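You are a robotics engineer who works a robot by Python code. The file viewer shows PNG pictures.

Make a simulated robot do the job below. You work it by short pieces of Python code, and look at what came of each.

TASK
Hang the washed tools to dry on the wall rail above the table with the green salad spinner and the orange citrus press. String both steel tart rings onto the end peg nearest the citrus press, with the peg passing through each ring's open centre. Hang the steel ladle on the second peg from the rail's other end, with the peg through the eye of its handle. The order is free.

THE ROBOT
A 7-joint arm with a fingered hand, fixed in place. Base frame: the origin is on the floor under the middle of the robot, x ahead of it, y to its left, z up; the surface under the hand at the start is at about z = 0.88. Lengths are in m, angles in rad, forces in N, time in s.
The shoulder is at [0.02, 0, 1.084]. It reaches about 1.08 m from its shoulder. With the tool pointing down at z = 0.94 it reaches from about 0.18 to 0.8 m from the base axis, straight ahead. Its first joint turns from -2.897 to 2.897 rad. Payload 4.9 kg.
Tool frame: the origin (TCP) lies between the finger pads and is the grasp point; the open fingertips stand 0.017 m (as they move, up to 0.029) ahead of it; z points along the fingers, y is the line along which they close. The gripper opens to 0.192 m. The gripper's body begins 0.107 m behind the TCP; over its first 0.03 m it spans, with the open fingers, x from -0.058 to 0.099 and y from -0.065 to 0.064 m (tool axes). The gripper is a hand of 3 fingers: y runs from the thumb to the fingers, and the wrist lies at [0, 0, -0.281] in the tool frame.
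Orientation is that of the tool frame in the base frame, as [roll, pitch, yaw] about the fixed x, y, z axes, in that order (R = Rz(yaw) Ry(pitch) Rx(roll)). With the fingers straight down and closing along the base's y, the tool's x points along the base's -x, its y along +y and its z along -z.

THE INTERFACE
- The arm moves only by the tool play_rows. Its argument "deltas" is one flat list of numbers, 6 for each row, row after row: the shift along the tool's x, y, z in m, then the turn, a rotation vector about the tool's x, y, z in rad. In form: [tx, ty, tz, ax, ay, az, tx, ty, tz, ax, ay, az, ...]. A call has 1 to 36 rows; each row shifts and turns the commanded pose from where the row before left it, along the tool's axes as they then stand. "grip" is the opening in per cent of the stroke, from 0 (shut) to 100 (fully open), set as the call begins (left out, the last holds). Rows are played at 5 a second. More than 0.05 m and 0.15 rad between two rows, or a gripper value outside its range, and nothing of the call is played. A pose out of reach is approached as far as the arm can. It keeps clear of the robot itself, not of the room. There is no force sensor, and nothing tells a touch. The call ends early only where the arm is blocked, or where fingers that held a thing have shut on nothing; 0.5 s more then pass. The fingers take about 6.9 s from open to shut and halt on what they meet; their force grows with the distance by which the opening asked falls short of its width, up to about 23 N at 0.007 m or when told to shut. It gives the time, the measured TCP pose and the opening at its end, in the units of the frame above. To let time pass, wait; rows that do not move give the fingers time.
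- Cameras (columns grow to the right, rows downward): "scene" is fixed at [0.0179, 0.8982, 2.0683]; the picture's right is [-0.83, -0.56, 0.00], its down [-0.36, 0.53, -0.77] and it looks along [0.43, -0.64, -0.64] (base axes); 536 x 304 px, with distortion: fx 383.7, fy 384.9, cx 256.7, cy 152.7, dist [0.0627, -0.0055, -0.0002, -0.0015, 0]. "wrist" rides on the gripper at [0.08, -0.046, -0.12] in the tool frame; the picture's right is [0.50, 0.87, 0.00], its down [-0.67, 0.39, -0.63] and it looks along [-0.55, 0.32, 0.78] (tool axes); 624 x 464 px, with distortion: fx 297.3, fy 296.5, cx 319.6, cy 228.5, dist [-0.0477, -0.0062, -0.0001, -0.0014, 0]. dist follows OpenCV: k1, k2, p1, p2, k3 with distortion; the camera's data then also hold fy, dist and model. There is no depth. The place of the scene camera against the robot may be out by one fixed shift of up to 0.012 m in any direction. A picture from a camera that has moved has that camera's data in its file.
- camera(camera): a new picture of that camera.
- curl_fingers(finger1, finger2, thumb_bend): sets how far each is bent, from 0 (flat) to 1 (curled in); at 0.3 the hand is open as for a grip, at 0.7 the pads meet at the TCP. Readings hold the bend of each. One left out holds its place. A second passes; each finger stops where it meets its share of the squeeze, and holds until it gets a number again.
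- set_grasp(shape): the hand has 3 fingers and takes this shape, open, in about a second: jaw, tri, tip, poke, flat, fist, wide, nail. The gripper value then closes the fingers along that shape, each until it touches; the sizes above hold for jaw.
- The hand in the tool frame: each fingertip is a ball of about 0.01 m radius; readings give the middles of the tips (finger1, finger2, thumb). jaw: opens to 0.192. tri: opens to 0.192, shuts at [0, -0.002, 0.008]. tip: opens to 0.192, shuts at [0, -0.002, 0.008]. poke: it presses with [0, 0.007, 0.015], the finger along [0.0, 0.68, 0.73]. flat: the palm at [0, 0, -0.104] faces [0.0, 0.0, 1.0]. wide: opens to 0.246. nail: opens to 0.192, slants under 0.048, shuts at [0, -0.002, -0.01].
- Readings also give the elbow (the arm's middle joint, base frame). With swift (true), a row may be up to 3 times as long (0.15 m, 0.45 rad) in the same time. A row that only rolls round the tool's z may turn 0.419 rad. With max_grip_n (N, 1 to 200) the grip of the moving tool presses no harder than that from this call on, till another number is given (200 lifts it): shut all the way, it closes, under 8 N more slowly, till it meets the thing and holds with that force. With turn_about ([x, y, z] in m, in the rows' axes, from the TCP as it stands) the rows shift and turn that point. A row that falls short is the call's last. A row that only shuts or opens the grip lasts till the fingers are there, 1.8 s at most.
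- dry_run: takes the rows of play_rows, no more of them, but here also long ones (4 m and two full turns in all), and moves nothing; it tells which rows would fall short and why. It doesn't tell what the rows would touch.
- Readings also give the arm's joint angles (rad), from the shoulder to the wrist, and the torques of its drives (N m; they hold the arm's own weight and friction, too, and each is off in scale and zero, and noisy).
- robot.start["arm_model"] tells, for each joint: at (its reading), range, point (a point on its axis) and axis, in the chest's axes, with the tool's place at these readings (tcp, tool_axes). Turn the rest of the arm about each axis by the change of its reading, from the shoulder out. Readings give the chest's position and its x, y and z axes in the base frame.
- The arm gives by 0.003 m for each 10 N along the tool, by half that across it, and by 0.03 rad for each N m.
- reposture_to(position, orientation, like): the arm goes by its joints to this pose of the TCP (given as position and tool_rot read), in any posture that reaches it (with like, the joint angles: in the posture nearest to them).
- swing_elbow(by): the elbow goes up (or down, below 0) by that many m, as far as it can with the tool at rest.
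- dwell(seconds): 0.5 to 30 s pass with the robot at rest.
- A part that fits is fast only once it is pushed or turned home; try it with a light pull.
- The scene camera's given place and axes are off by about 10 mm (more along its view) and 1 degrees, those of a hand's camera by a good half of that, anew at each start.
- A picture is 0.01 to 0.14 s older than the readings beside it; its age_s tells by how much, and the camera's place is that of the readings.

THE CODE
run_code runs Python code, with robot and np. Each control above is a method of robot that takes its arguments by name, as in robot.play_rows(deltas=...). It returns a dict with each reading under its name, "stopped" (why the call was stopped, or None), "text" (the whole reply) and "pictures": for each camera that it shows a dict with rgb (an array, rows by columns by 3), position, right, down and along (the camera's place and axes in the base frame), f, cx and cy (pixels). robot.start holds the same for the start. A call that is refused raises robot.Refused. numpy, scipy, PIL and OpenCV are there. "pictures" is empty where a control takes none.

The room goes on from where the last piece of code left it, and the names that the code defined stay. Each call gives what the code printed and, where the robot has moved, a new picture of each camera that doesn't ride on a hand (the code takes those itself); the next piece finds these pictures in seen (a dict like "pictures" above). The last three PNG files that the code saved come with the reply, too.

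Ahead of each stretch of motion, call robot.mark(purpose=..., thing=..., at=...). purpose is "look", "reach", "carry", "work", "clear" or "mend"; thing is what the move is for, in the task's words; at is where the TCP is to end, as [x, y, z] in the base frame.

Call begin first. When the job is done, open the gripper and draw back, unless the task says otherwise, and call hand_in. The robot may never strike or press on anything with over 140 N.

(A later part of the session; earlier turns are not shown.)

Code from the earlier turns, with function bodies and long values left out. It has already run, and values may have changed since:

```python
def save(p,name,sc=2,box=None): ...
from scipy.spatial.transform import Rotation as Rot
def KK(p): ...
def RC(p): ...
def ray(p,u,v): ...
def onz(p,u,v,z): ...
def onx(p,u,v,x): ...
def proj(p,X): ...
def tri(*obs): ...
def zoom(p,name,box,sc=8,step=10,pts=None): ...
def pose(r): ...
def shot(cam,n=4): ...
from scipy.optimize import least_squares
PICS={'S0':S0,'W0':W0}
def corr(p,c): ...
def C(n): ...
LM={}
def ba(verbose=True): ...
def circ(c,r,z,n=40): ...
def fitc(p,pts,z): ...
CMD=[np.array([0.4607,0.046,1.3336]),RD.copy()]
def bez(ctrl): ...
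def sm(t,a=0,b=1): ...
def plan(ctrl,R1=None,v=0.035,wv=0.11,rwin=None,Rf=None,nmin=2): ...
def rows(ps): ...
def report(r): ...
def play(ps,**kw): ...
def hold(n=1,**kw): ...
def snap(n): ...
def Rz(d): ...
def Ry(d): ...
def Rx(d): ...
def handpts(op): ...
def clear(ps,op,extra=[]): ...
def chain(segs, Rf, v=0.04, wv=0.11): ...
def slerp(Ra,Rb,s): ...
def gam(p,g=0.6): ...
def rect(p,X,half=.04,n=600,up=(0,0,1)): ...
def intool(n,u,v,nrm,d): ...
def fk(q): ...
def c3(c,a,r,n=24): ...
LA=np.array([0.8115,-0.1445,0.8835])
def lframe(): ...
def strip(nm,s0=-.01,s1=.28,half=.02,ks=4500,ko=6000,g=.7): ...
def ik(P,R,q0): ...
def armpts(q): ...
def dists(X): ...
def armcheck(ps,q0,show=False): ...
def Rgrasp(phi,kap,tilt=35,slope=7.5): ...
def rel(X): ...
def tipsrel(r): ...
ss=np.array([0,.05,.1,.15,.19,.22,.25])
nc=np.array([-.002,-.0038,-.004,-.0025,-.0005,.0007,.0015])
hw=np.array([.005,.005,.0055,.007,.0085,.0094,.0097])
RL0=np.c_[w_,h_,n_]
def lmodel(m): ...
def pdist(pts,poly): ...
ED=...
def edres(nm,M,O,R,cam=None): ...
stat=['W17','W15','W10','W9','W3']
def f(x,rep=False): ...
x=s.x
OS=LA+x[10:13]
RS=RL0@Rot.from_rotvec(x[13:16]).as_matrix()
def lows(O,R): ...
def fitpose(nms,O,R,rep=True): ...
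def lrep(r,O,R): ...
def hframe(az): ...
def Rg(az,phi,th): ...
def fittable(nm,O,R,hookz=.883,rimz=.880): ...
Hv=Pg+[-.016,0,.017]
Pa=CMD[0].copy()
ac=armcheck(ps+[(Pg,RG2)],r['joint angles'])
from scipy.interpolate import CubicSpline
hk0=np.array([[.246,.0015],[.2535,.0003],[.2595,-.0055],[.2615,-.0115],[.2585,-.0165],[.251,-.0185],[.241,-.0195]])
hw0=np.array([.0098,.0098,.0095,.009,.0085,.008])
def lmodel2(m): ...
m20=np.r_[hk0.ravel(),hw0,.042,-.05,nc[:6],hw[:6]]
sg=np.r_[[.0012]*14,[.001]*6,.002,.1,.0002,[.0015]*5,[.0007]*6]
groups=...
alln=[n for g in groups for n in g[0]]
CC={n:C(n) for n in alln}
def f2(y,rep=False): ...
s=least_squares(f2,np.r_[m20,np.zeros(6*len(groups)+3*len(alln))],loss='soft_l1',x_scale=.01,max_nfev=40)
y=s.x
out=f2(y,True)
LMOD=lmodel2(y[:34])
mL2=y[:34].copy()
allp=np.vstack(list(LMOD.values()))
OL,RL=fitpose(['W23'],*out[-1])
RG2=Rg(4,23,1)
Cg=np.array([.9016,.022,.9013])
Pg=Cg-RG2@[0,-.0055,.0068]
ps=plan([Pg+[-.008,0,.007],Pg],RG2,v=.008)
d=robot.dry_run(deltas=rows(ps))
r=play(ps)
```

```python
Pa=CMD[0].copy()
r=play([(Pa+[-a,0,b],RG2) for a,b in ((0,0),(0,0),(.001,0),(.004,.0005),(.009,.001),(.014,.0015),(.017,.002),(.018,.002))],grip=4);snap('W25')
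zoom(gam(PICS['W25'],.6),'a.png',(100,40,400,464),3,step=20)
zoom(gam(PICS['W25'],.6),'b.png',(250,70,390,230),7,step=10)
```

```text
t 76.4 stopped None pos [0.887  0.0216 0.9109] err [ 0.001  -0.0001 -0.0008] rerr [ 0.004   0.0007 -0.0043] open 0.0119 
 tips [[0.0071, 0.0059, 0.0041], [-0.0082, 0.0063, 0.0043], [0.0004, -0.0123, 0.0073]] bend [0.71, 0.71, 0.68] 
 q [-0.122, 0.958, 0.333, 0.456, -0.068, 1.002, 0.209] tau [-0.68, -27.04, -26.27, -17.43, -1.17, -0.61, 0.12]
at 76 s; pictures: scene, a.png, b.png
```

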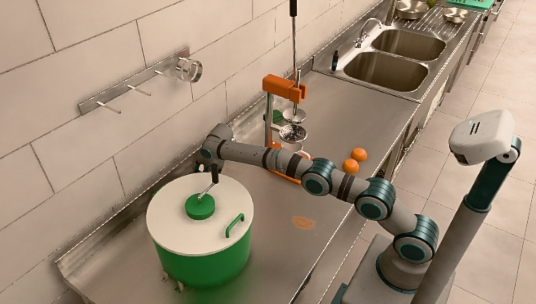

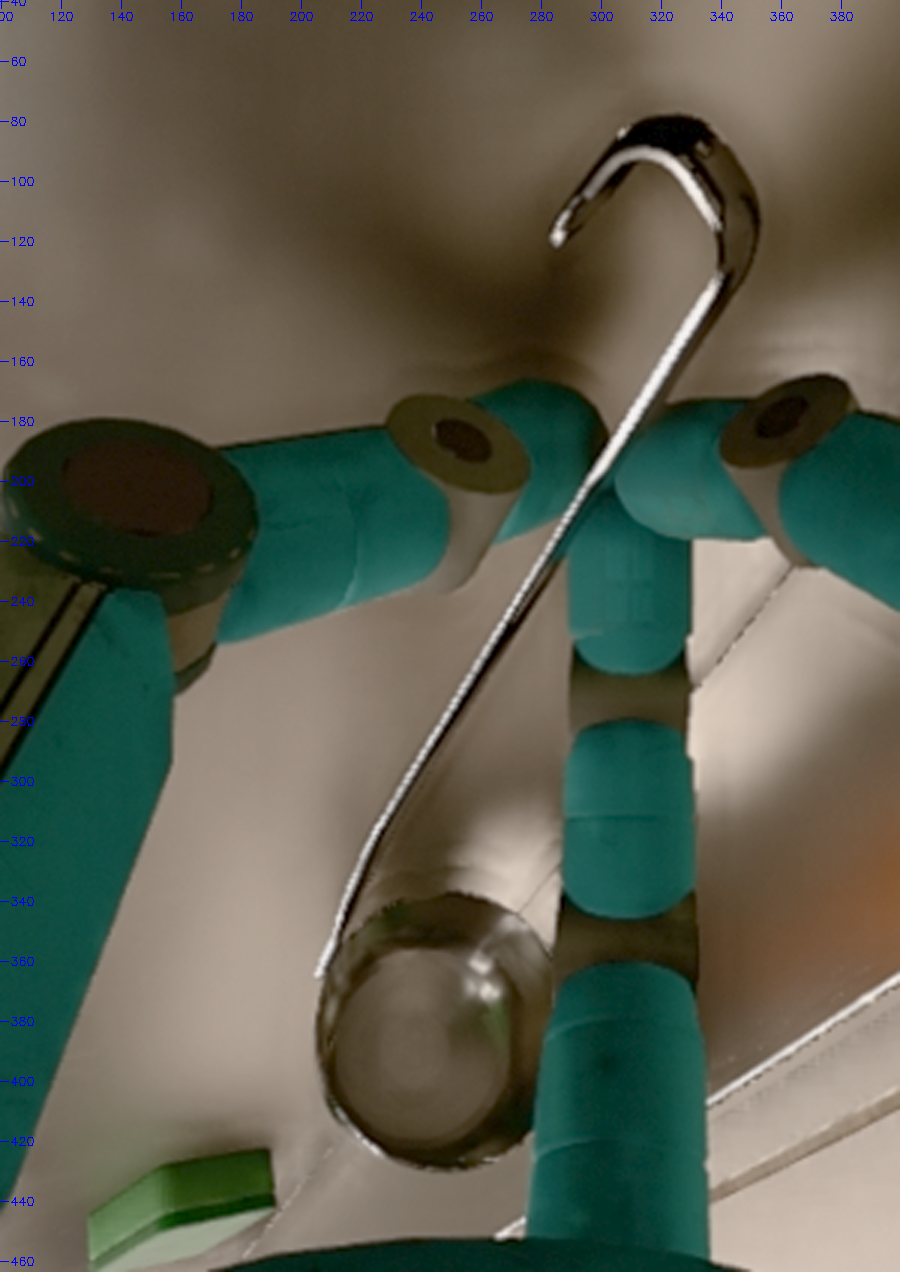

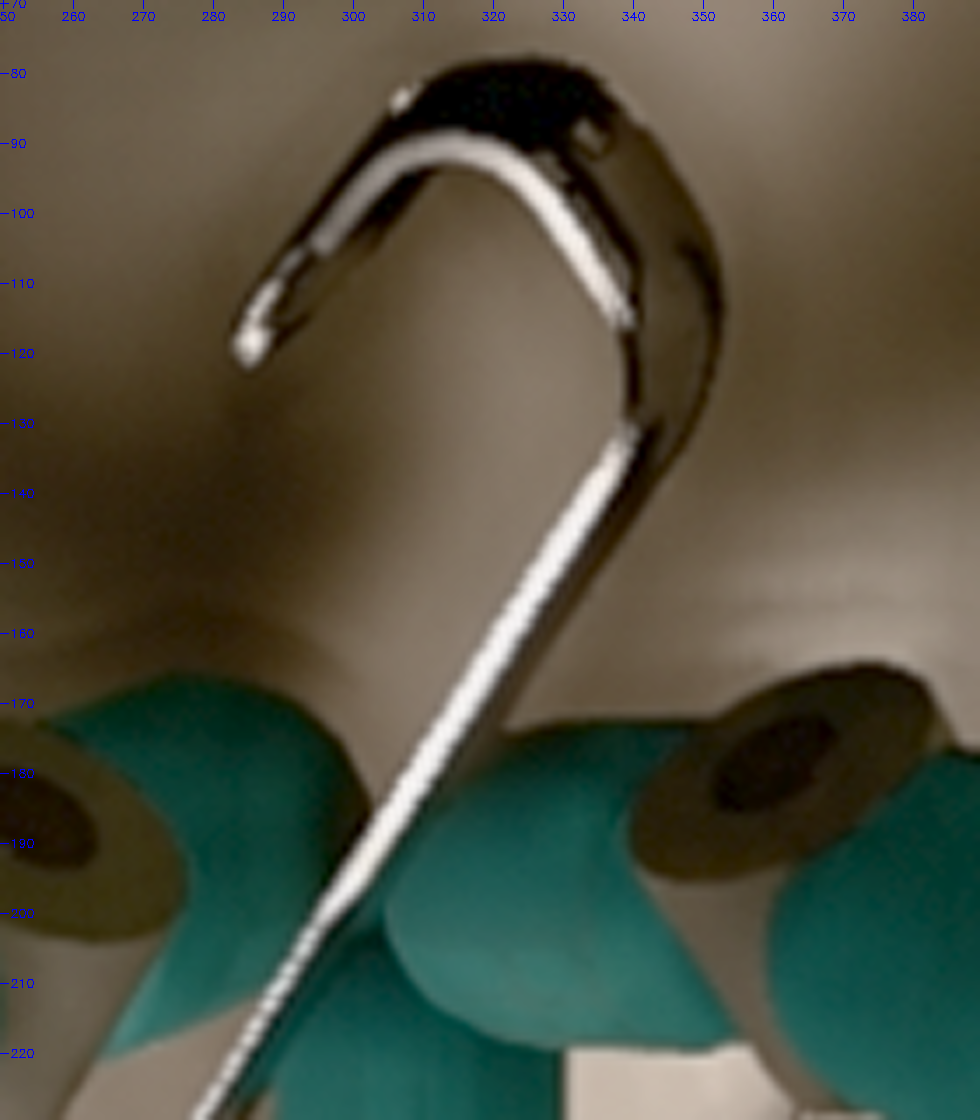

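```python
ED['W25']=dict(n=[(279,228),(290,210),(301,194),(312,175),(325,153),(338,133),(340,124),(338.5,114),(331,103),(323,94.5),(314,90.5),(305,93.5),(296,104),(288,112),(285,120),(263,255),(241,290),(223,320),(211,350),(206,364)],f=[(290,118),(296,111),(352.5,112),(350,126),(341,141),(322,171),(275,243)],r=[(246,337.5),(268,343),(283,358),(275,423),(255,429),(237,427),(220,417),(209,398),(207,380),(215,353),(228,342)])
OL,RL=fitpose(['W25'],OL+[-.02,0,.015],RL@Ry(25));lrep(r,OL,RL)
P,R=pose(r);OT,RT=R.T@(OL-P),R.T@RL
print(OL,RL,'\nin tool',OT,RT,(OL+allp@RL.T).max(0))
zoom(gam(PICS['W25'],.6),'a.png',(100,40,400,464),3,step=20,pts=proj(C('W25'),OL+allp@RL.T))
```

```text
rms 1.55 sd [0.0008 0.0005 0.0013 0.0026 0.0198 0.0076]
rot [-11.9225  48.7703  23.8486] low [0.8852, 0.878] centre [ 0.0012 -0.0296  0.0216] near [-0.0044 -0.0325  0.0287]
tips in ladle frame [[ 0.0006  0.2144  0.0106]
 [-0.0004  0.1992  0.0101]
 [-0.0028  0.209  -0.008 ]]
[ 0.8944 -0.1858  0.8934] [[ 0.6674 -0.0385  0.7437]
 [ 0.0589  0.9983 -0.0011]
 [-0.7424  0.0445  0.6685]] 
in tool [-0.2068  0.0125  0.0209] [[ 0.0868  0.9948  0.0526]
 [ 0.3231 -0.0781  0.9431]
 [ 0.9424 -0.0649 -0.3282]] [0.9668 0.0748 0.9623]
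at 76 s; pictures: a.png
```

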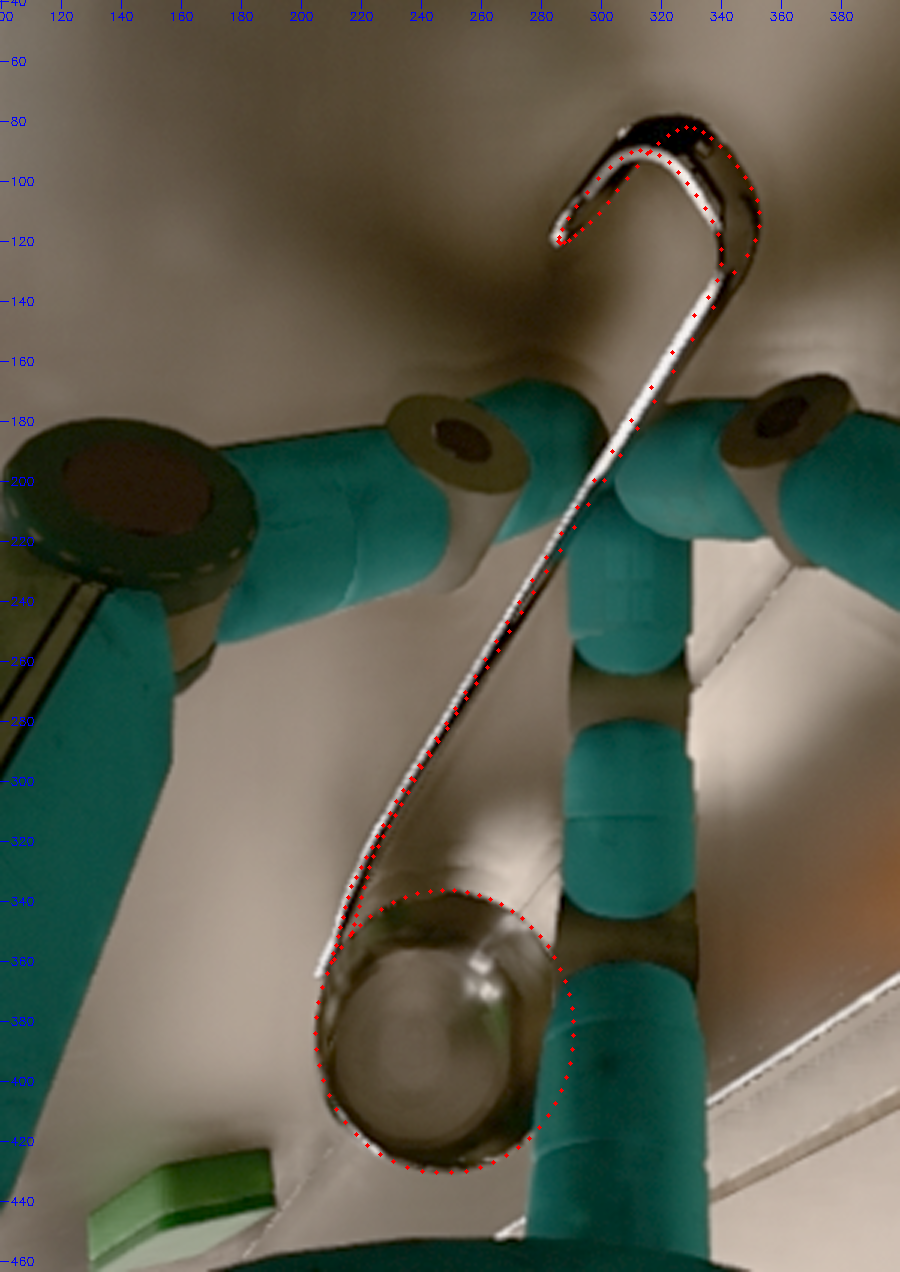

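```python
b=np.linspace(0,2*np.pi,36);Rb=mL2[20];tb=mL2[21]
BOWL=np.vstack([np.c_[rr*np.sin(b),-dd+(Rb-rr*np.cos(b))*np.sin(tb),-.002+Rb-rr*np.cos(b)] for rr,dd in ((Rb,0),(.039,.022),(.032,.031),(.015,.036))])
RT=RT@Ry(3);OT=(R.T@(OL+RL@[0,.207,0]-P))-RT@[0,.207,0]
BT=OT+BOWL@RT.T
RLH=Rx(8)@np.c_[[1,0,0],[0,0,1],[0,-1,0]].astype(float)   # ladle axes when hung
RHG=RLH@RT.T;print(RHG)
Pa=CMD[0].copy();Ra=CMD[1].copy();low0=(Pa+BT@Ra.T)[:,2].min();print(low0)
def liftpose(u):
    Rr=slerp(Ra,RHG,u);Pp=Pa+np.array([-.02*sm(u,0,.25)-.01*u,.0,0]);Pp[2]=low0+.004*sm(u,0,.1)+.02*u*u-(BT@Rr.T)[:,2].min();return Pp,Rr
us=np.linspace(0,1,15)[1:];ps=[liftpose(u) for u in us]
q,best=armcheck(ps,r['joint angles'],True);print(best)
for Pp,Rr in ps: B=Pp+BT@Rr.T;print(B.min(0),B.max(0),np.degrees(np.arcsin((Rr@RT)[2,1])).round())
HK=np.array([0,.2555,-.0085])
for xh in (.85,.93):
    Ph=np.array([xh,.2285,1.419])-RHG@(OT+RT@HK);print(Ph,armcheck([(Ph,RHG)],q,True))
```

```text
[[ 0.084   0.2733  0.9583]
 [-0.195  -0.9386  0.2847]
 [ 0.9772 -0.2108 -0.0255]]
0.8771574855562491
[0.8813 0.0217 0.9366] [-0.1   0.82  0.4   0.54  0.03  0.93  0.23] 0.0 0.035 0.084
[0.8724 0.0217 0.9615] [-0.07  0.69  0.46  0.62  0.14  0.86  0.23] 0.0 0.035 0.102
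[0.865  0.0217 0.9855] [-0.04  0.59  0.5   0.69  0.26  0.81  0.22] 0.0 0.037 0.121
[0.8631 0.0217 1.0088] [-0.01  0.52  0.53  0.72  0.38  0.77  0.22] 0.0 0.052 0.137
[0.8624 0.0217 1.031 ] [0.01 0.46 0.56 0.75 0.5  0.73 0.2 ] 0.0 0.067 0.15
[0.8617 0.0217 1.0528] [0.04 0.4  0.59 0.78 0.64 0.69 0.18] 0.0 0.086 0.155
[0.861  0.0217 1.073 ] [0.06 0.34 0.62 0.8  0.77 0.66 0.15] 0.0 0.106 0.159
[0.8603 0.0217 1.091 ] [0.08 0.29 0.66 0.82 0.92 0.62 0.12] 0.0 0.111 0.164
[0.8596 0.0217 1.1066] [0.1  0.23 0.71 0.83 1.09 0.59 0.06] 0.0 0.111 0.169
[0.8588 0.0217 1.1194] [ 0.12  0.18  0.78  0.84  1.26  0.56 -0.  ] 0.0 0.11 0.172
[0.8581 0.0217 1.1313] [ 0.14  0.12  0.86  0.83  1.45  0.54 -0.08] 0.0 0.108 0.176
[0.8574 0.0217 1.1407] [ 0.15  0.07  0.95  0.81  1.65  0.52 -0.17] 0.0 0.103 0.179
[0.8567 0.0217 1.1485] [ 0.16  0.01  1.06  0.78  1.87  0.52 -0.27] 0.0 0.098 0.173
[0.856  0.0217 1.1542] [ 0.16 -0.04  1.16  0.75  2.09  0.52 -0.38] 0.0 0.091 0.165
{'lid': 0.035, 'hub': 0.135, 'crank': 0.084, 'lh': 0.172, 'press': 0.055, 'lever': 0.103, 'wall': 0.087, 'splash': 0.111, 'rings': 0.14, 'peg3': 0.194}
[ 0.8652 -0.2294  0.8805] [ 0.9497 -0.1812  0.9635] 9.0
[ 0.8458 -0.2295  0.8816] [ 0.93   -0.1745  0.9646] 15.0
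[ 0.8289 -0.227   0.8821] [ 0.9126 -0.1648  0.964 ] 22.0
[ 0.819  -0.2209  0.8828] [ 0.9023 -0.1524  0.9624] 29.0
[ 0.8116 -0.2112  0.8837] [ 0.8947 -0.1375  0.96  ] 35.0
[ 0.8053 -0.1982  0.8848] [ 0.8885 -0.1204  0.9577] 42.0
[ 0.801  -0.1821  0.8862] [ 0.8844 -0.1014  0.9549] 49.0
[ 0.7985 -0.1643  0.8877] [ 0.882  -0.0806  0.9514] 56.0
[ 0.7978 -0.144   0.8894] [ 0.8813 -0.0585  0.9472] 63.0
[ 0.7993 -0.1214  0.8914] [ 0.8827 -0.0354  0.9424] 69.0
[ 0.8018 -0.0972  0.8935] [ 0.8857 -0.0119  0.9392] 76.0
[ 0.8062 -0.0731  0.8959] [0.8904 0.0117 0.9372] 83.0
[ 0.8123 -0.0491  0.8984] [0.8967 0.0353 0.9411] 87.0
[ 0.8197 -0.0245  0.9012] [0.9044 0.0583 0.9492] 82.0
[0.8439 0.2211 1.3701] [-0.25  0.33 -0.01  1.28  1.53  0.04  0.25] 0.002 0.212 0.091
[0.8439 0.2211 1.3701] (array([-0.2539,  0.3264, -0.012 ,  1.2799,  1.5288,  0.0351,  0.2535]), {'lid': 0.212, 'hub': 0.162, 'crank': 0.091, 'lh': 0.224, 'press': 0.306, 'lever': 0.357, 'wall': 0.224, 'splash': 0.399, 'rings': 0.155, 'peg3': 0.125})
[0.9239 0.2211 1.3701] [-0.31  0.65 -0.19  1.15  0.34 -0.02  1.44] 0.047 0.211 0.119
[0.9239 0.2211 1.3701] (array([-0.309 ,  0.6514, -0.1947,  1.1495,  0.3435, -0.0168,  1.4402]), {'lid': 0.211, 'hub': 0.188, 'crank': 0.119, 'lh': 0.244, 'press': 0.276, 'lever': 0.332, 'wall': 0.143, 'splash': 0.359, 'rings': 0.1, 'peg3': 0.046})
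at 76 s; pictures: none, as the robot has not moved
```

```python
def liftpose(u):
    Rr=slerp(Ra,RHG,u);Pp=Pa+np.array([-.012*sm(u,0,.2)-.012*u*u,.0,0]);Pp[2]=low0+.004*sm(u,0,.1)+.02*u*u-(BT@Rr.T)[:,2].min();return Pp,Rr
ps=[liftpose(u) for u in (.008,.03,.065,.11,.16,.21,.26,.295,.32,.33)]
d=robot.dry_run(deltas=rows(ps));assert 'every row' in d['text']
robot.mark(purpose='carry',thing='steel ladle',at=[0.915,0.221,1.37])
r=play(ps);snap('W26');P,R=pose(r)
zoom(gam(PICS['W26'],.6),'a.png',(100,40,400,464),3,step=20,pts=np.vstack([np.array(v) for v in ED['W25'].values()]))
```

```text
t 78.8 stopped None pos [0.8737 0.0208 1.0219] err [ 0.001  -0.0009 -0.0008] rerr [ 0.0028 -0.0033 -0.0023] open 0.0112 
 tips [[0.0067, 0.0066, 0.0045], [-0.0082, 0.0063, 0.0043], [0.0004, -0.0123, 0.0073]] bend [0.71, 0.71, 0.68] 
 q [0.0, 0.515, 0.565, 0.658, 0.438, 0.773, 0.229] tau [-0.47, -24.11, -26.28, -17.83, -0.63, -1.25, 0.24]
at 79 s; pictures: scene, a.png
```

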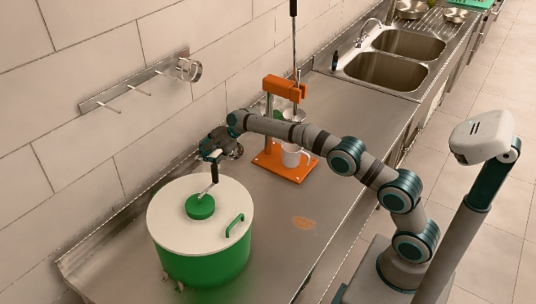

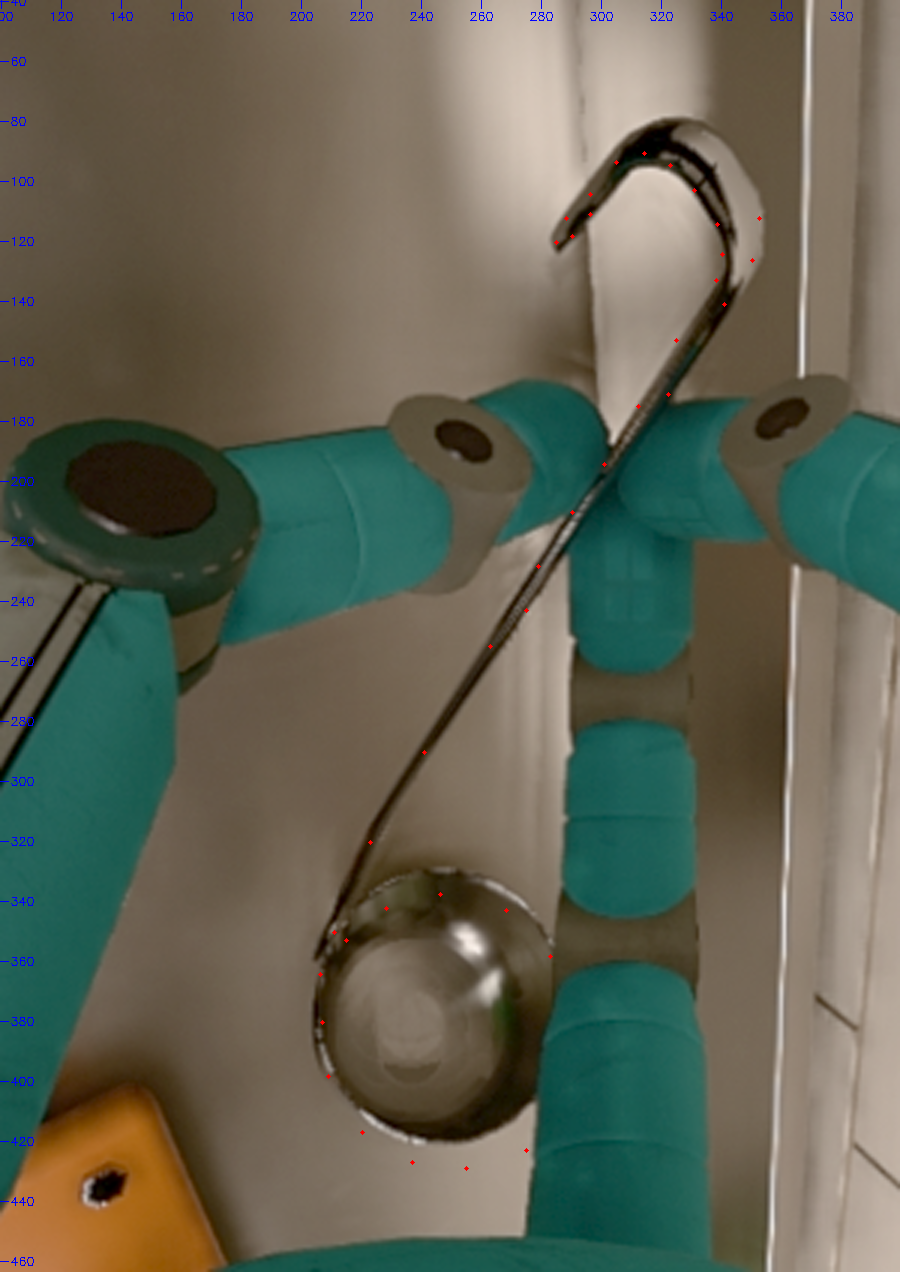

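```python
def liftpose(u):
    Rr=slerp(Ra,RHG,u);Pp=Pa+np.array([-.012*sm(u,0,.2)-.012*u*u,.0,0]);Pp[2]=low0+.0062+.02*sm(u,.7,1)-(BT@Rr.T)[:,2].min();return Pp,Rr
ps=[liftpose(u) for u in (.34,.365,.41,.465,.525,.585,.645,.705,.765,.825,.885,.94,.98,1)]
d=robot.dry_run(deltas=rows(ps));ac=armcheck(ps,r['joint angles']);print(d['text'],ac);assert 'every row' in d['text']
r=play(ps);snap('W27');snap('S27');P,R=pose(r);print(dists(armpts(r['joint angles'])))
zoom(gam(PICS['W27'],.8),'a.png',(100,40,400,464),3,step=20,pts=np.vstack([np.array(v) for v in ED['W25'].values()]))
zoom(gam(PICS['W27'],.8),'b.png',(250,70,390,230),7,step=10)
zoom(PICS['S27'],'c.png',(170,80,290,200),8,pts=proj(C('S27'),P+(OT+allp[::3]@RT.T)@R.T))
```

```text
every row is in reach
fingertips at the last pose, as now bent (base frame): [[0.869, 0.016, 1.16], [0.867, 0.019, 1.146], [0.865, 0.036, 1.157]] (array([ 0.1557, -0.0396,  1.2145,  0.6709,  2.0446,  0.5044, -0.3296]), {'lid': 0.068, 'hub': 0.181, 'crank': 0.152, 'lh': 0.251, 'press': 0.057, 'lever': 0.102, 'wall': 0.123, 'splash': 0.182, 'rings': 0.136, 'peg3': 0.191})
t 82.1 stopped None pos [0.8619 0.0216 1.1532] err [-0.0001 -0.0001 -0.0032] rerr [ 0.001  -0.0042  0.0003] open 0.0112 
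 tips [[0.0067, 0.0066, 0.0045], [-0.0082, 0.0059, 0.0053], [0.0004, -0.0123, 0.0073]] bend [0.71, 0.71, 0.68] 
 q [0.157, -0.024, 1.176, 0.709, 2.058, 0.511, -0.347] tau [-0.62, -19.1, -28.41, -18.93, 1.34, 1.6, 0.19]
{'lid': 0.093, 'hub': 0.209, 'crank': 0.167, 'lh': 0.265, 'press': 0.057, 'lever': 0.109, 'wall': 0.206, 'splash': 0.232, 'rings': 0.145, 'peg3': 0.207}
at 82 s; pictures: scene, a.png, b.png, c.png
```

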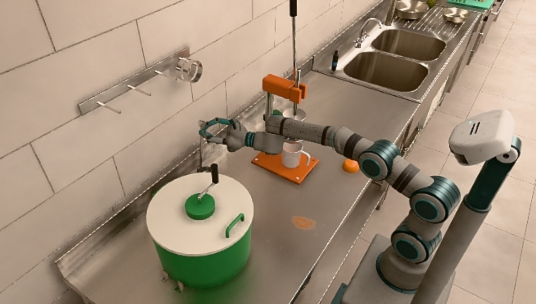

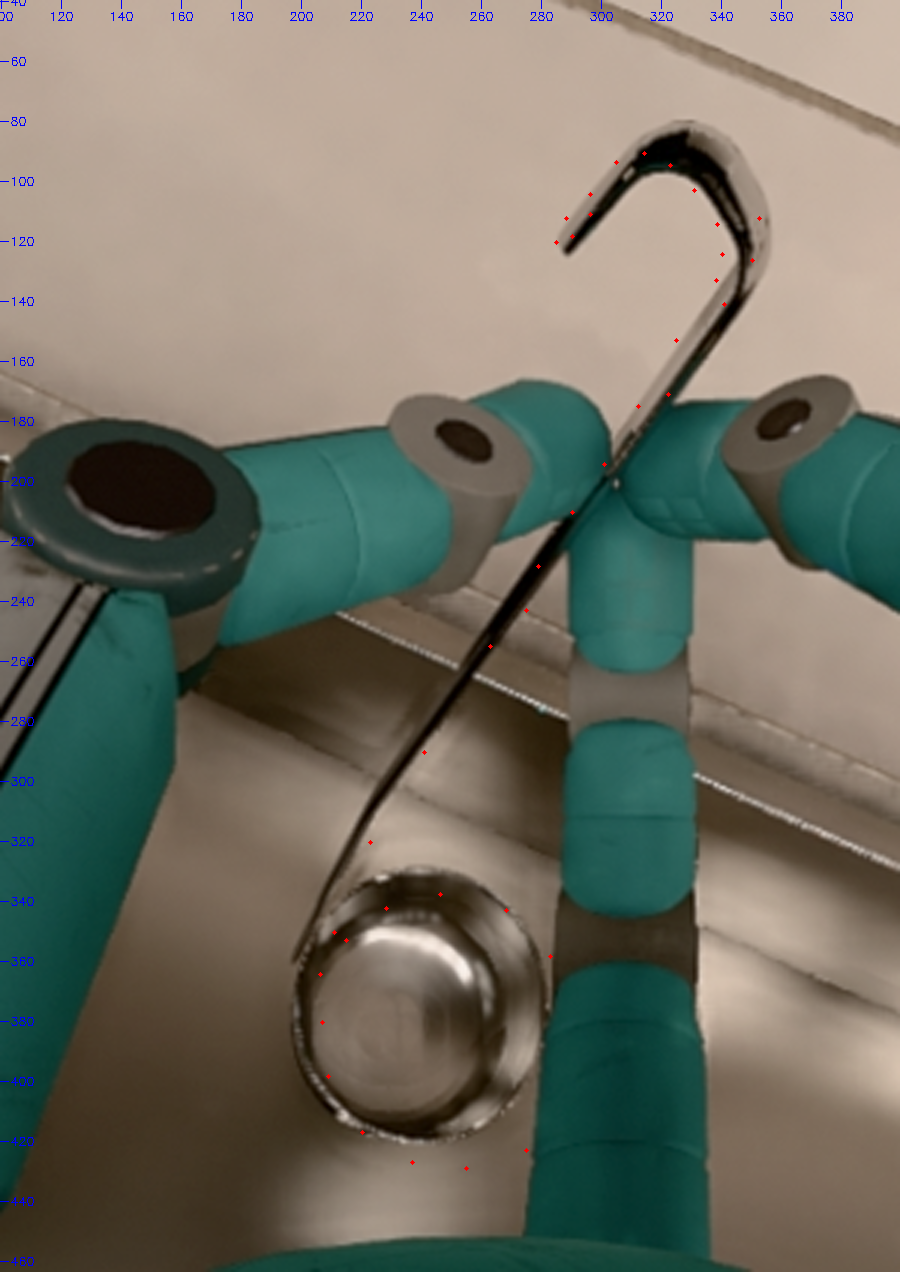

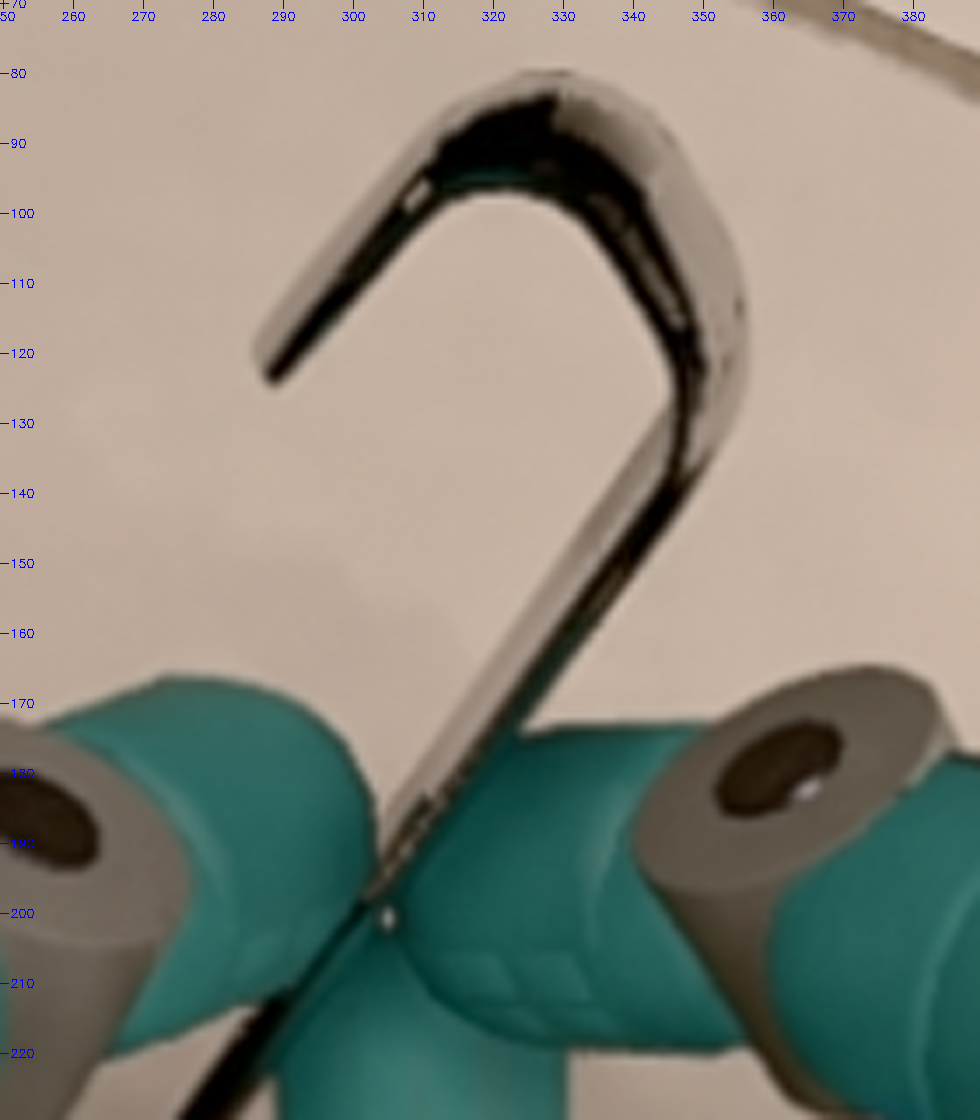

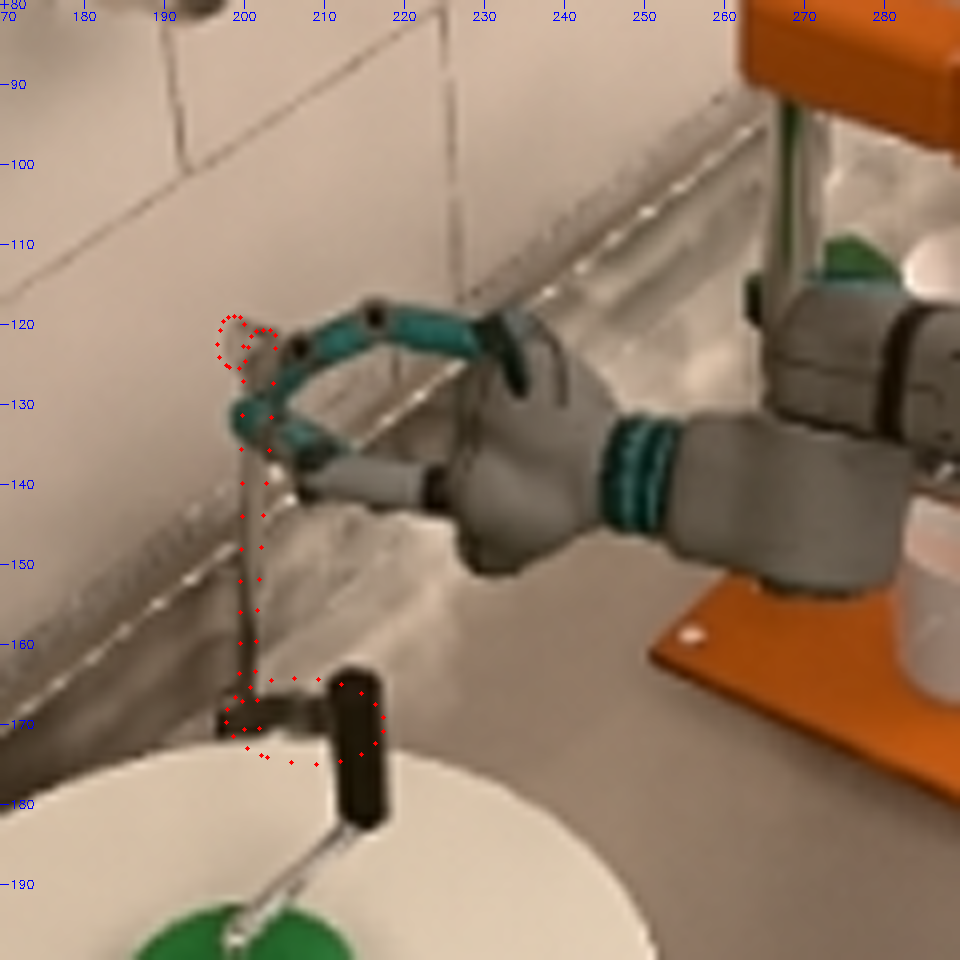

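```python
ED['W27']=dict(n=[(283,228),(295,212),(312,187),(323,171),(335,154),(346,139),(348.5,128),(347,119),(340,108),(332,98.5),(322,94.5),(313,96),(303,106),(294,117),(289,123),(262,257),(240,287),(222,313),(208,343),(198,360)],f=[(286.5,119),(294,110),(305,96),(356,114),(354,127),(343,131),(331,149),(318,169),(308,183),(277,227),(255,260),(238,286)],r=[(240,328.5),(262,336),(276,353),(281,375),(275,400),(258,416),(236,420),(215,413),(202,396),(198,376),(205,348),(220,334)])
OL,RL=fitpose(['W27'],P+R@OT,R@RT@Ry(7));lrep(r,OL,RL)
OT,RT=R.T@(OL-P),R.T@RL;print(OT,RT,RL,'hook in tool',OT+RT@HK)
zoom(gam(PICS['W27'],.8),'a.png',(100,40,400,464),3,step=20,pts=proj(C('W27'),OL+allp@RL.T))
zoom(PICS['S27'],'c.png',(170,100,250,200),10,pts=proj(C('S27'),OL+allp[::3]@RL.T))
s=C('S0');o,d_=ray(s,149.6,94);print('peg2 tip',o+d_*(.8821-o[0])/d_[0],LM['p2b'],LM['p4t'])
RLH=Rz(3)@Rx(8)@np.c_[[1,0,0],[0,0,1],[0,-1,0]].astype(float);RHG=RLH@RT.T;print(RHG)
BT=OT+BOWL@RT.T
Ph=np.array([.85,.2285,1.421])-RHG@(OT+RT@HK)
ps=plan([[.855,.03,1.28],[.845,.10,Ph[2]],Ph],RHG,v=.028);d=robot.dry_run(deltas=rows(ps));print(len(ps),d['text'],armcheck(ps,r['joint angles'],True))
LT=OT+np.vstack([allp,BOWL])@RT.T;FT=np.array([t for t,_ in handpts(.005)[:12]])
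print({k:min(dists(Pp+LT@Rr.T)[k] for Pp,Rr in ps) for k in dists(LT)},{k:min(dists(Pp+FT@Rr.T)[k] for Pp,Rr in ps) for k in ('rings','peg3')})
```

```text
rms 1.35 sd [0.0016 0.0002 0.0006 0.0018 0.0133 0.0064]
rot [94.5173 27.3243 22.7661] low [1.1917, 0.9296] centre [-0.0186 -0.0416  0.2813] near [-0.0268 -0.0464  0.2811]
tips in ladle frame [[ 0.0039  0.2125  0.0112]
 [ 0.0033  0.1976  0.0101]
 [ 0.0035  0.2066 -0.008 ]]
[-0.2056  0.002   0.0191] [[ 0.0829  0.9963  0.0216]
 [ 0.1386 -0.033   0.9898]
 [ 0.9869 -0.0791 -0.1408]] [[ 0.9904  0.0029  0.1385]
 [ 0.1367 -0.1851 -0.9732]
 [ 0.0228  0.9827 -0.1837]] hook in tool [ 0.0488 -0.0148  0.0001]
peg2 tip [0.8821 0.2265 1.4164] [0.981  0.2285 1.4146] [ 0.8821 -0.01    1.418 ]
[[ 0.0912  0.1894  0.9776]
 [-0.1555 -0.967   0.2019]
 [ 0.9836 -0.1704 -0.0587]]
[0.8617 0.022  1.1609] [ 0.16 -0.03  1.17  0.71  2.05  0.51 -0.34] 0.0 0.095 0.167
[0.8609 0.0234 1.1745] [ 0.15 -0.04  1.15  0.73  2.03  0.49 -0.31] 0.0 0.1 0.165
[0.8595 0.0269 1.1969] [ 0.14 -0.06  1.1   0.75  1.98  0.46 -0.26] 0.0 0.109 0.16
[0.8578 0.0332 1.2233] [ 0.12 -0.07  1.04  0.79  1.92  0.42 -0.19] 0.0 0.121 0.153
[0.8559 0.0421 1.249 ] [ 0.09 -0.08  0.97  0.82  1.86  0.37 -0.12] 0.0 0.134 0.144
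[0.8541 0.0537 1.2735] [ 0.06 -0.07  0.89  0.86  1.79  0.33 -0.05] 0.0 0.147 0.136
[0.8523 0.0684 1.2965] [ 0.02 -0.05  0.8   0.9   1.71  0.27  0.03] 0.0 0.161 0.129
[0.8507 0.086  1.3171] [-0.03 -0.02  0.69  0.96  1.63  0.22  0.12] 0.0 0.174 0.122
[0.8494 0.1066 1.3349] [-0.08  0.03  0.55  1.03  1.54  0.16  0.21] 0.0 0.186 0.115
[0.8484 0.1297 1.3493] [-0.14  0.11  0.36  1.13  1.43  0.09  0.32] 0.0 0.196 0.109
[0.8478 0.1547 1.36  ] [-0.2   0.29 -0.    1.33  1.26  0.02  0.49] 0.001 0.205 0.103
[0.8477 0.1811 1.3669] [-0.21  0.41 -0.21  1.42  1.61  0.    0.14] 0.05 0.208 0.096
[0.8479 0.2036 1.3698] [-0.18  0.42 -0.22  1.43  2.3   0.02 -0.56] 0.036 0.213 0.093
[0.8482 0.2172 1.3705] [-0.19  0.43 -0.22  1.43  2.51  0.02 -0.77] 0.011 0.215 0.094
[0.8483 0.2217 1.3705] [-0.19  0.44 -0.22  1.43  2.56  0.02 -0.82] 0.003 0.216 0.095
15 would fall short: row 12, 13, 14 (row 12: the arm can't take that pose from this posture; short by 0.018 m and 0.0 rad; another posture of the arm reaches the last pose)
fingertips at the last pose, as now bent (base frame): [[0.855, 0.216, 1.374], [0.854, 0.218, 1.359], [0.853, 0.236, 1.37]] (array([-0.1913,  0.4353, -0.2156,  1.4264,  2.5617,  0.0209, -0.8202]), {'lid': 0.095, 'hub': 0.164, 'crank': 0.093, 'lh': 0.222, 'press': 0.058, 'lever': 0.11, 'wall': 0.206, 'splash': 0.236, 'rings': 0.12, 'peg3': 0.127})
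{'lid': 0.033, 'hub': 0.125, 'crank': 0.146, 'lh': 0.3, 'press': 0.205, 'lever': 0.305, 'wall': 0.069, 'splash': 0.049, 'rings': 0.026, 'peg3': 0.025} {'rings': 0.043, 'peg3': 0.051}
at 82 s; pictures: scene, a.png, c.png
```

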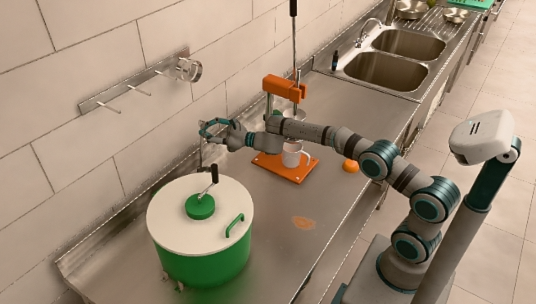

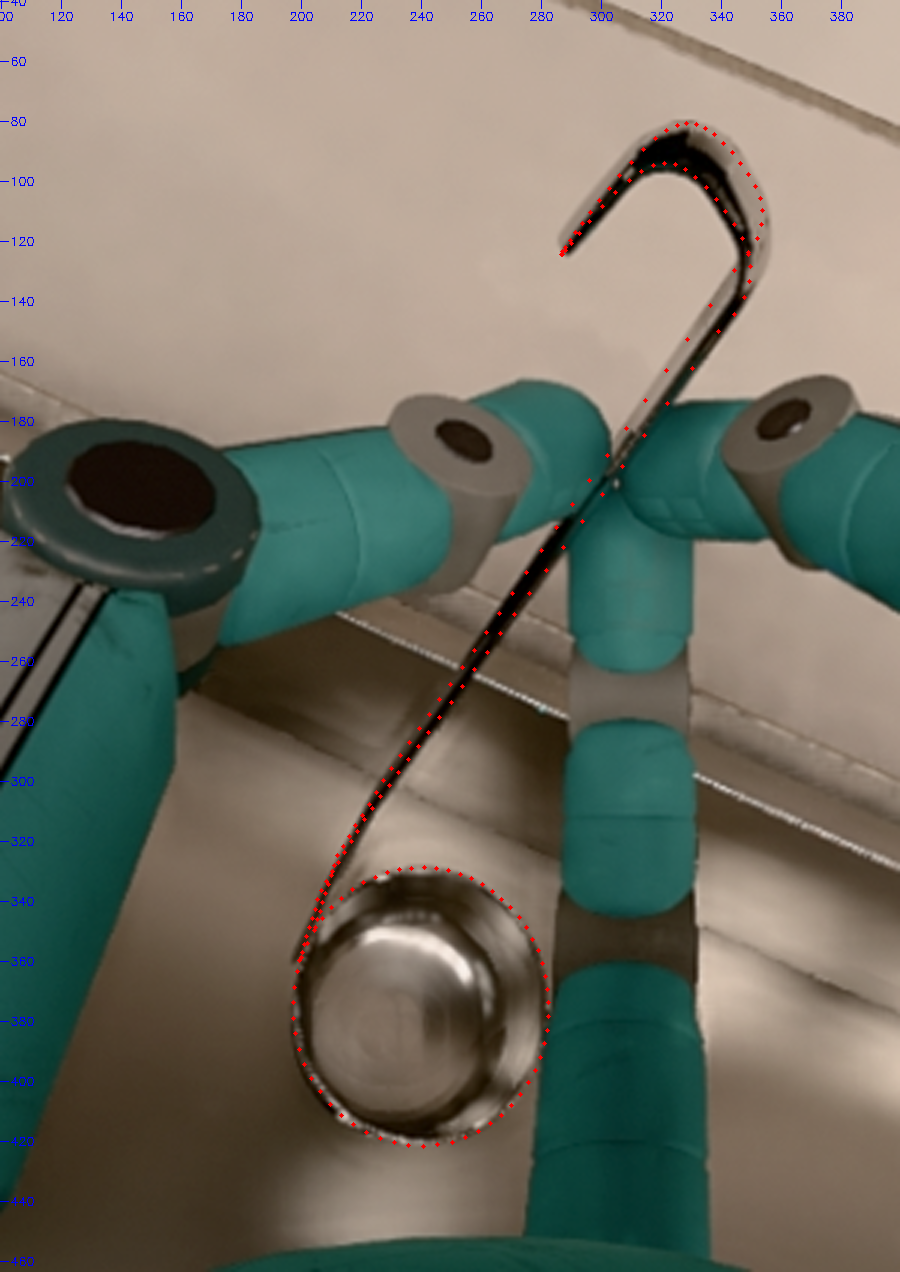

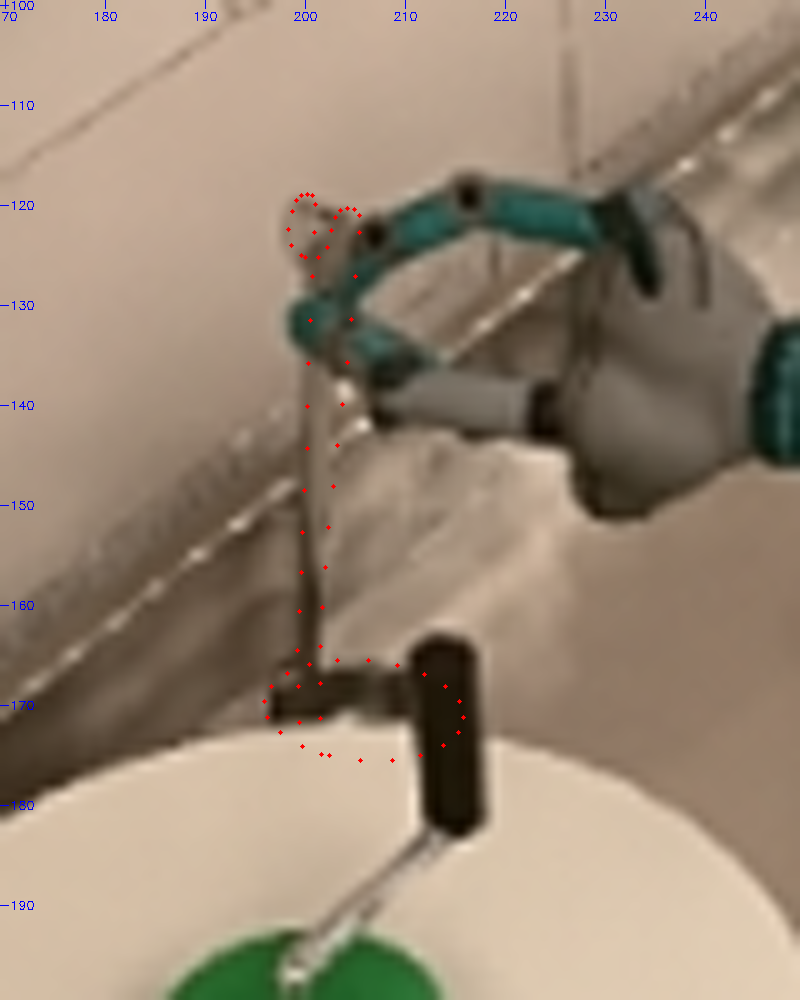

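```python
print(d.keys())
RLH=Rx(9)@np.c_[[1,0,0],[0,0,1],[0,-1,0]].astype(float);RHG=RLH@RT.T
HT=OT+RT@HK+[-.0005,.0005,.002]
Ph=np.array([.855,.2275,1.420])-RHG@HT;Ra=CMD[1].copy();qn=r['joint angles']
cands={}
for yaw,pit in ((0,0),(-8,0),(-14,0),(-14,-4),(-8,-6),(0,-6),(0,6),(0,10)):
    Rf=lambda t:Rz(yaw*np.sin(np.pi*t)**2)@Ry(pit*np.sin(np.pi*t**1.6)**2)@slerp(Ra,RHG,sm(t,0,.6))
    ps=plan([[.85,.03,1.28],[.84,.10,Ph[2]+.01],Ph],RHG,v=.026,Rf=Rf);ext=ps+[(Ph+[.02*i,0,0],RHG) for i in (1,2,3,4)]
    d=robot.dry_run(deltas=rows(ext));cands[yaw,pit]=ps;print(yaw,pit,len(ps),d['text'].split('\n')[0])
```

```text
dict_keys(['stopped', 'text', 'would fall short', 'fingertips at the last pose, as now bent (base frame)', 'pictures'])
0 0 16 every row is in reach
-8 0 16 every row is in reach
-14 0 16 every row is in reach
-14 -4 16 every row is in reach
-8 -6 16 every row is in reach
0 -6 16 every row is in reach
0 6 16 would fall short: row 9, 10, 11, 20 (row 9: the arm can't take that pose from this posture; short by 0.008 m and 0.017 rad; another posture of the arm reaches the last pose)
0 10 16 would fall short: row 9, 10, 11 (row 9: the arm can't take that pose from this posture; short by 0.021 m and 0.035 rad; another posture of the arm reaches the last pose)
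at 82 s; pictures: scene
```

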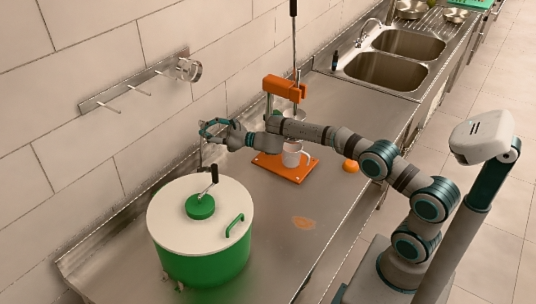

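```python
Ph=np.array([.85,.2275,1.420])-RHG@HT
Rf=lambda t:Rz(-8*np.sin(np.pi*t)**2)@slerp(Ra,RHG,sm(t,0,.6))
ps=plan([[.85,.03,1.28],[.835,.10,Ph[2]+.012],Ph],RHG,v=.024,Rf=Rf);d=robot.dry_run(deltas=rows(ps+[(Ph+[.02*i,0,0],RHG) for i in (1,2,3,4)]));ac=armcheck(ps,qn,True)
lc={k:min(dists(Pp+LT@Rr.T)[k] for Pp,Rr in ps) for k in dists(LT)};print(d['text'],ac,lc)
assert 'every row' in d['text'] and min(lc.values())>.018
r=play(ps);snap('W28');snap('S28');P,R=pose(r);print(dists(armpts(r['joint angles'])))
zoom(gam(PICS['W28'],.9),'a.png',(100,40,400,464),3,step=20,pts=np.vstack([np.array(v) for v in ED['W27'].values()]))
zoom(gam(PICS['W28'],.9),'b.png',(230,40,390,200),6,step=10,pts=proj(C('W28'),[[.8821,.2275,1.418],LM['p2b']]))
zoom(PICS['S28'],'c.png',(115,65,235,200),7,pts=proj(C('S28'),P+(OT+allp[::3]@RT.T)@R.T))
```

```text
[0.8616 0.022  1.1603] [ 0.16 -0.03  1.17  0.71  2.05  0.51 -0.34] 0.0 0.095 0.167
[0.8604 0.0231 1.1721] [ 0.15 -0.04  1.15  0.73  2.04  0.49 -0.32] 0.0 0.099 0.165
[0.8585 0.0258 1.1915] [ 0.14 -0.07  1.13  0.75  2.02  0.45 -0.29] 0.0 0.106 0.159
[0.856  0.0306 1.2145] [ 0.11 -0.11  1.1   0.77  2.01  0.38 -0.27] 0.0 0.112 0.149
[0.8536 0.0371 1.2372] [ 0.08 -0.14  1.08  0.79  2.01  0.29 -0.26] 0.0 0.121 0.136
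[0.8512 0.0455 1.2592] [ 0.04 -0.16  1.06  0.8   2.03  0.19 -0.27] 0.0 0.13 0.124
[0.8489 0.0559 1.2803] [-0.01 -0.18  1.04  0.79  2.04  0.08 -0.27] 0.0 0.143 0.113
[0.8468 0.0684 1.3002] [-0.05 -0.18  1.    0.79  2.05 -0.01 -0.28] 0.0 0.156 0.105
[0.8449 0.0832 1.3186] [-0.08 -0.15  0.94  0.81  2.07 -0.07 -0.31] 0.0 0.17 0.102
[0.8435 0.1003 1.3349] [-0.11 -0.12  0.84  0.85  2.11 -0.09 -0.35] 0.0 0.183 0.099
[0.8425 0.1195 1.3486] [-0.12 -0.07  0.72  0.92  2.17 -0.09 -0.41] 0.0 0.195 0.1
[0.8422 0.1406 1.3593] [-0.14 -0.    0.58  1.    2.24 -0.07 -0.48] 0.0 0.205 0.099
[0.8424 0.1631 1.3665] [-0.15  0.07  0.46  1.07  2.3  -0.05 -0.54] 0.0 0.212 0.098
[0.8434 0.1864 1.3703] [-0.18  0.11  0.41  1.08  2.33 -0.06 -0.57] 0.0 0.216 0.096
[0.8447 0.2061 1.371 ] [-0.21  0.11  0.44  1.02  2.3  -0.08 -0.54] 0.0 0.216 0.094
[0.8456 0.2179 1.3704] [-0.23  0.11  0.47  0.98  2.27 -0.11 -0.51] 0.0 0.216 0.093
[0.846  0.2218 1.3701] [-0.24  0.11  0.48  0.96  2.26 -0.11 -0.5 ] 0.0 0.215 0.092
every row is in reach
fingertips at the last pose, as now bent (base frame): [[0.933, 0.215, 1.374], [0.932, 0.218, 1.359], [0.932, 0.235, 1.37]] (array([-0.2405,  0.1106,  0.4828,  0.9609,  2.2599, -0.1141, -0.4986]), {'lid': 0.095, 'hub': 0.161, 'crank': 0.092, 'lh': 0.22, 'press': 0.058, 'lever': 0.109, 'wall': 0.206, 'splash': 0.236, 'rings': 0.132, 'peg3': 0.134}) {'lid': 0.031, 'hub': 0.121, 'crank': 0.143, 'lh': 0.297, 'press': 0.205, 'lever': 0.305, 'wall': 0.069, 'splash': 0.049, 'rings': 0.028, 'peg3': 0.026}
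t 85.8 stopped None pos [0.846  0.2216 1.3677] err [ 0.     -0.0002 -0.0024] rerr [-0.0003  0.0021 -0.0037] open 0.0112 
 tips [[0.0067, 0.0066, 0.0045], [-0.0082, 0.0059, 0.0053], [0.0004, -0.0123, 0.0073]] bend [0.71, 0.71, 0.68] 
 q [-0.25, 0.14, 0.422, 0.998, 2.159, -0.12, -0.401] tau [-0.39, -19.44, -25.55, -19.31, 0.42, 1.6, 0.06]
{'lid': 0.212, 'hub': 0.158, 'crank': 0.09, 'lh': 0.22, 'press': 0.316, 'lever': 0.343, 'wall': 0.232, 'splash': 0.402, 'rings': 0.17, 'peg3': 0.135}
at 86 s; pictures: scene, a.png, b.png, c.png
```

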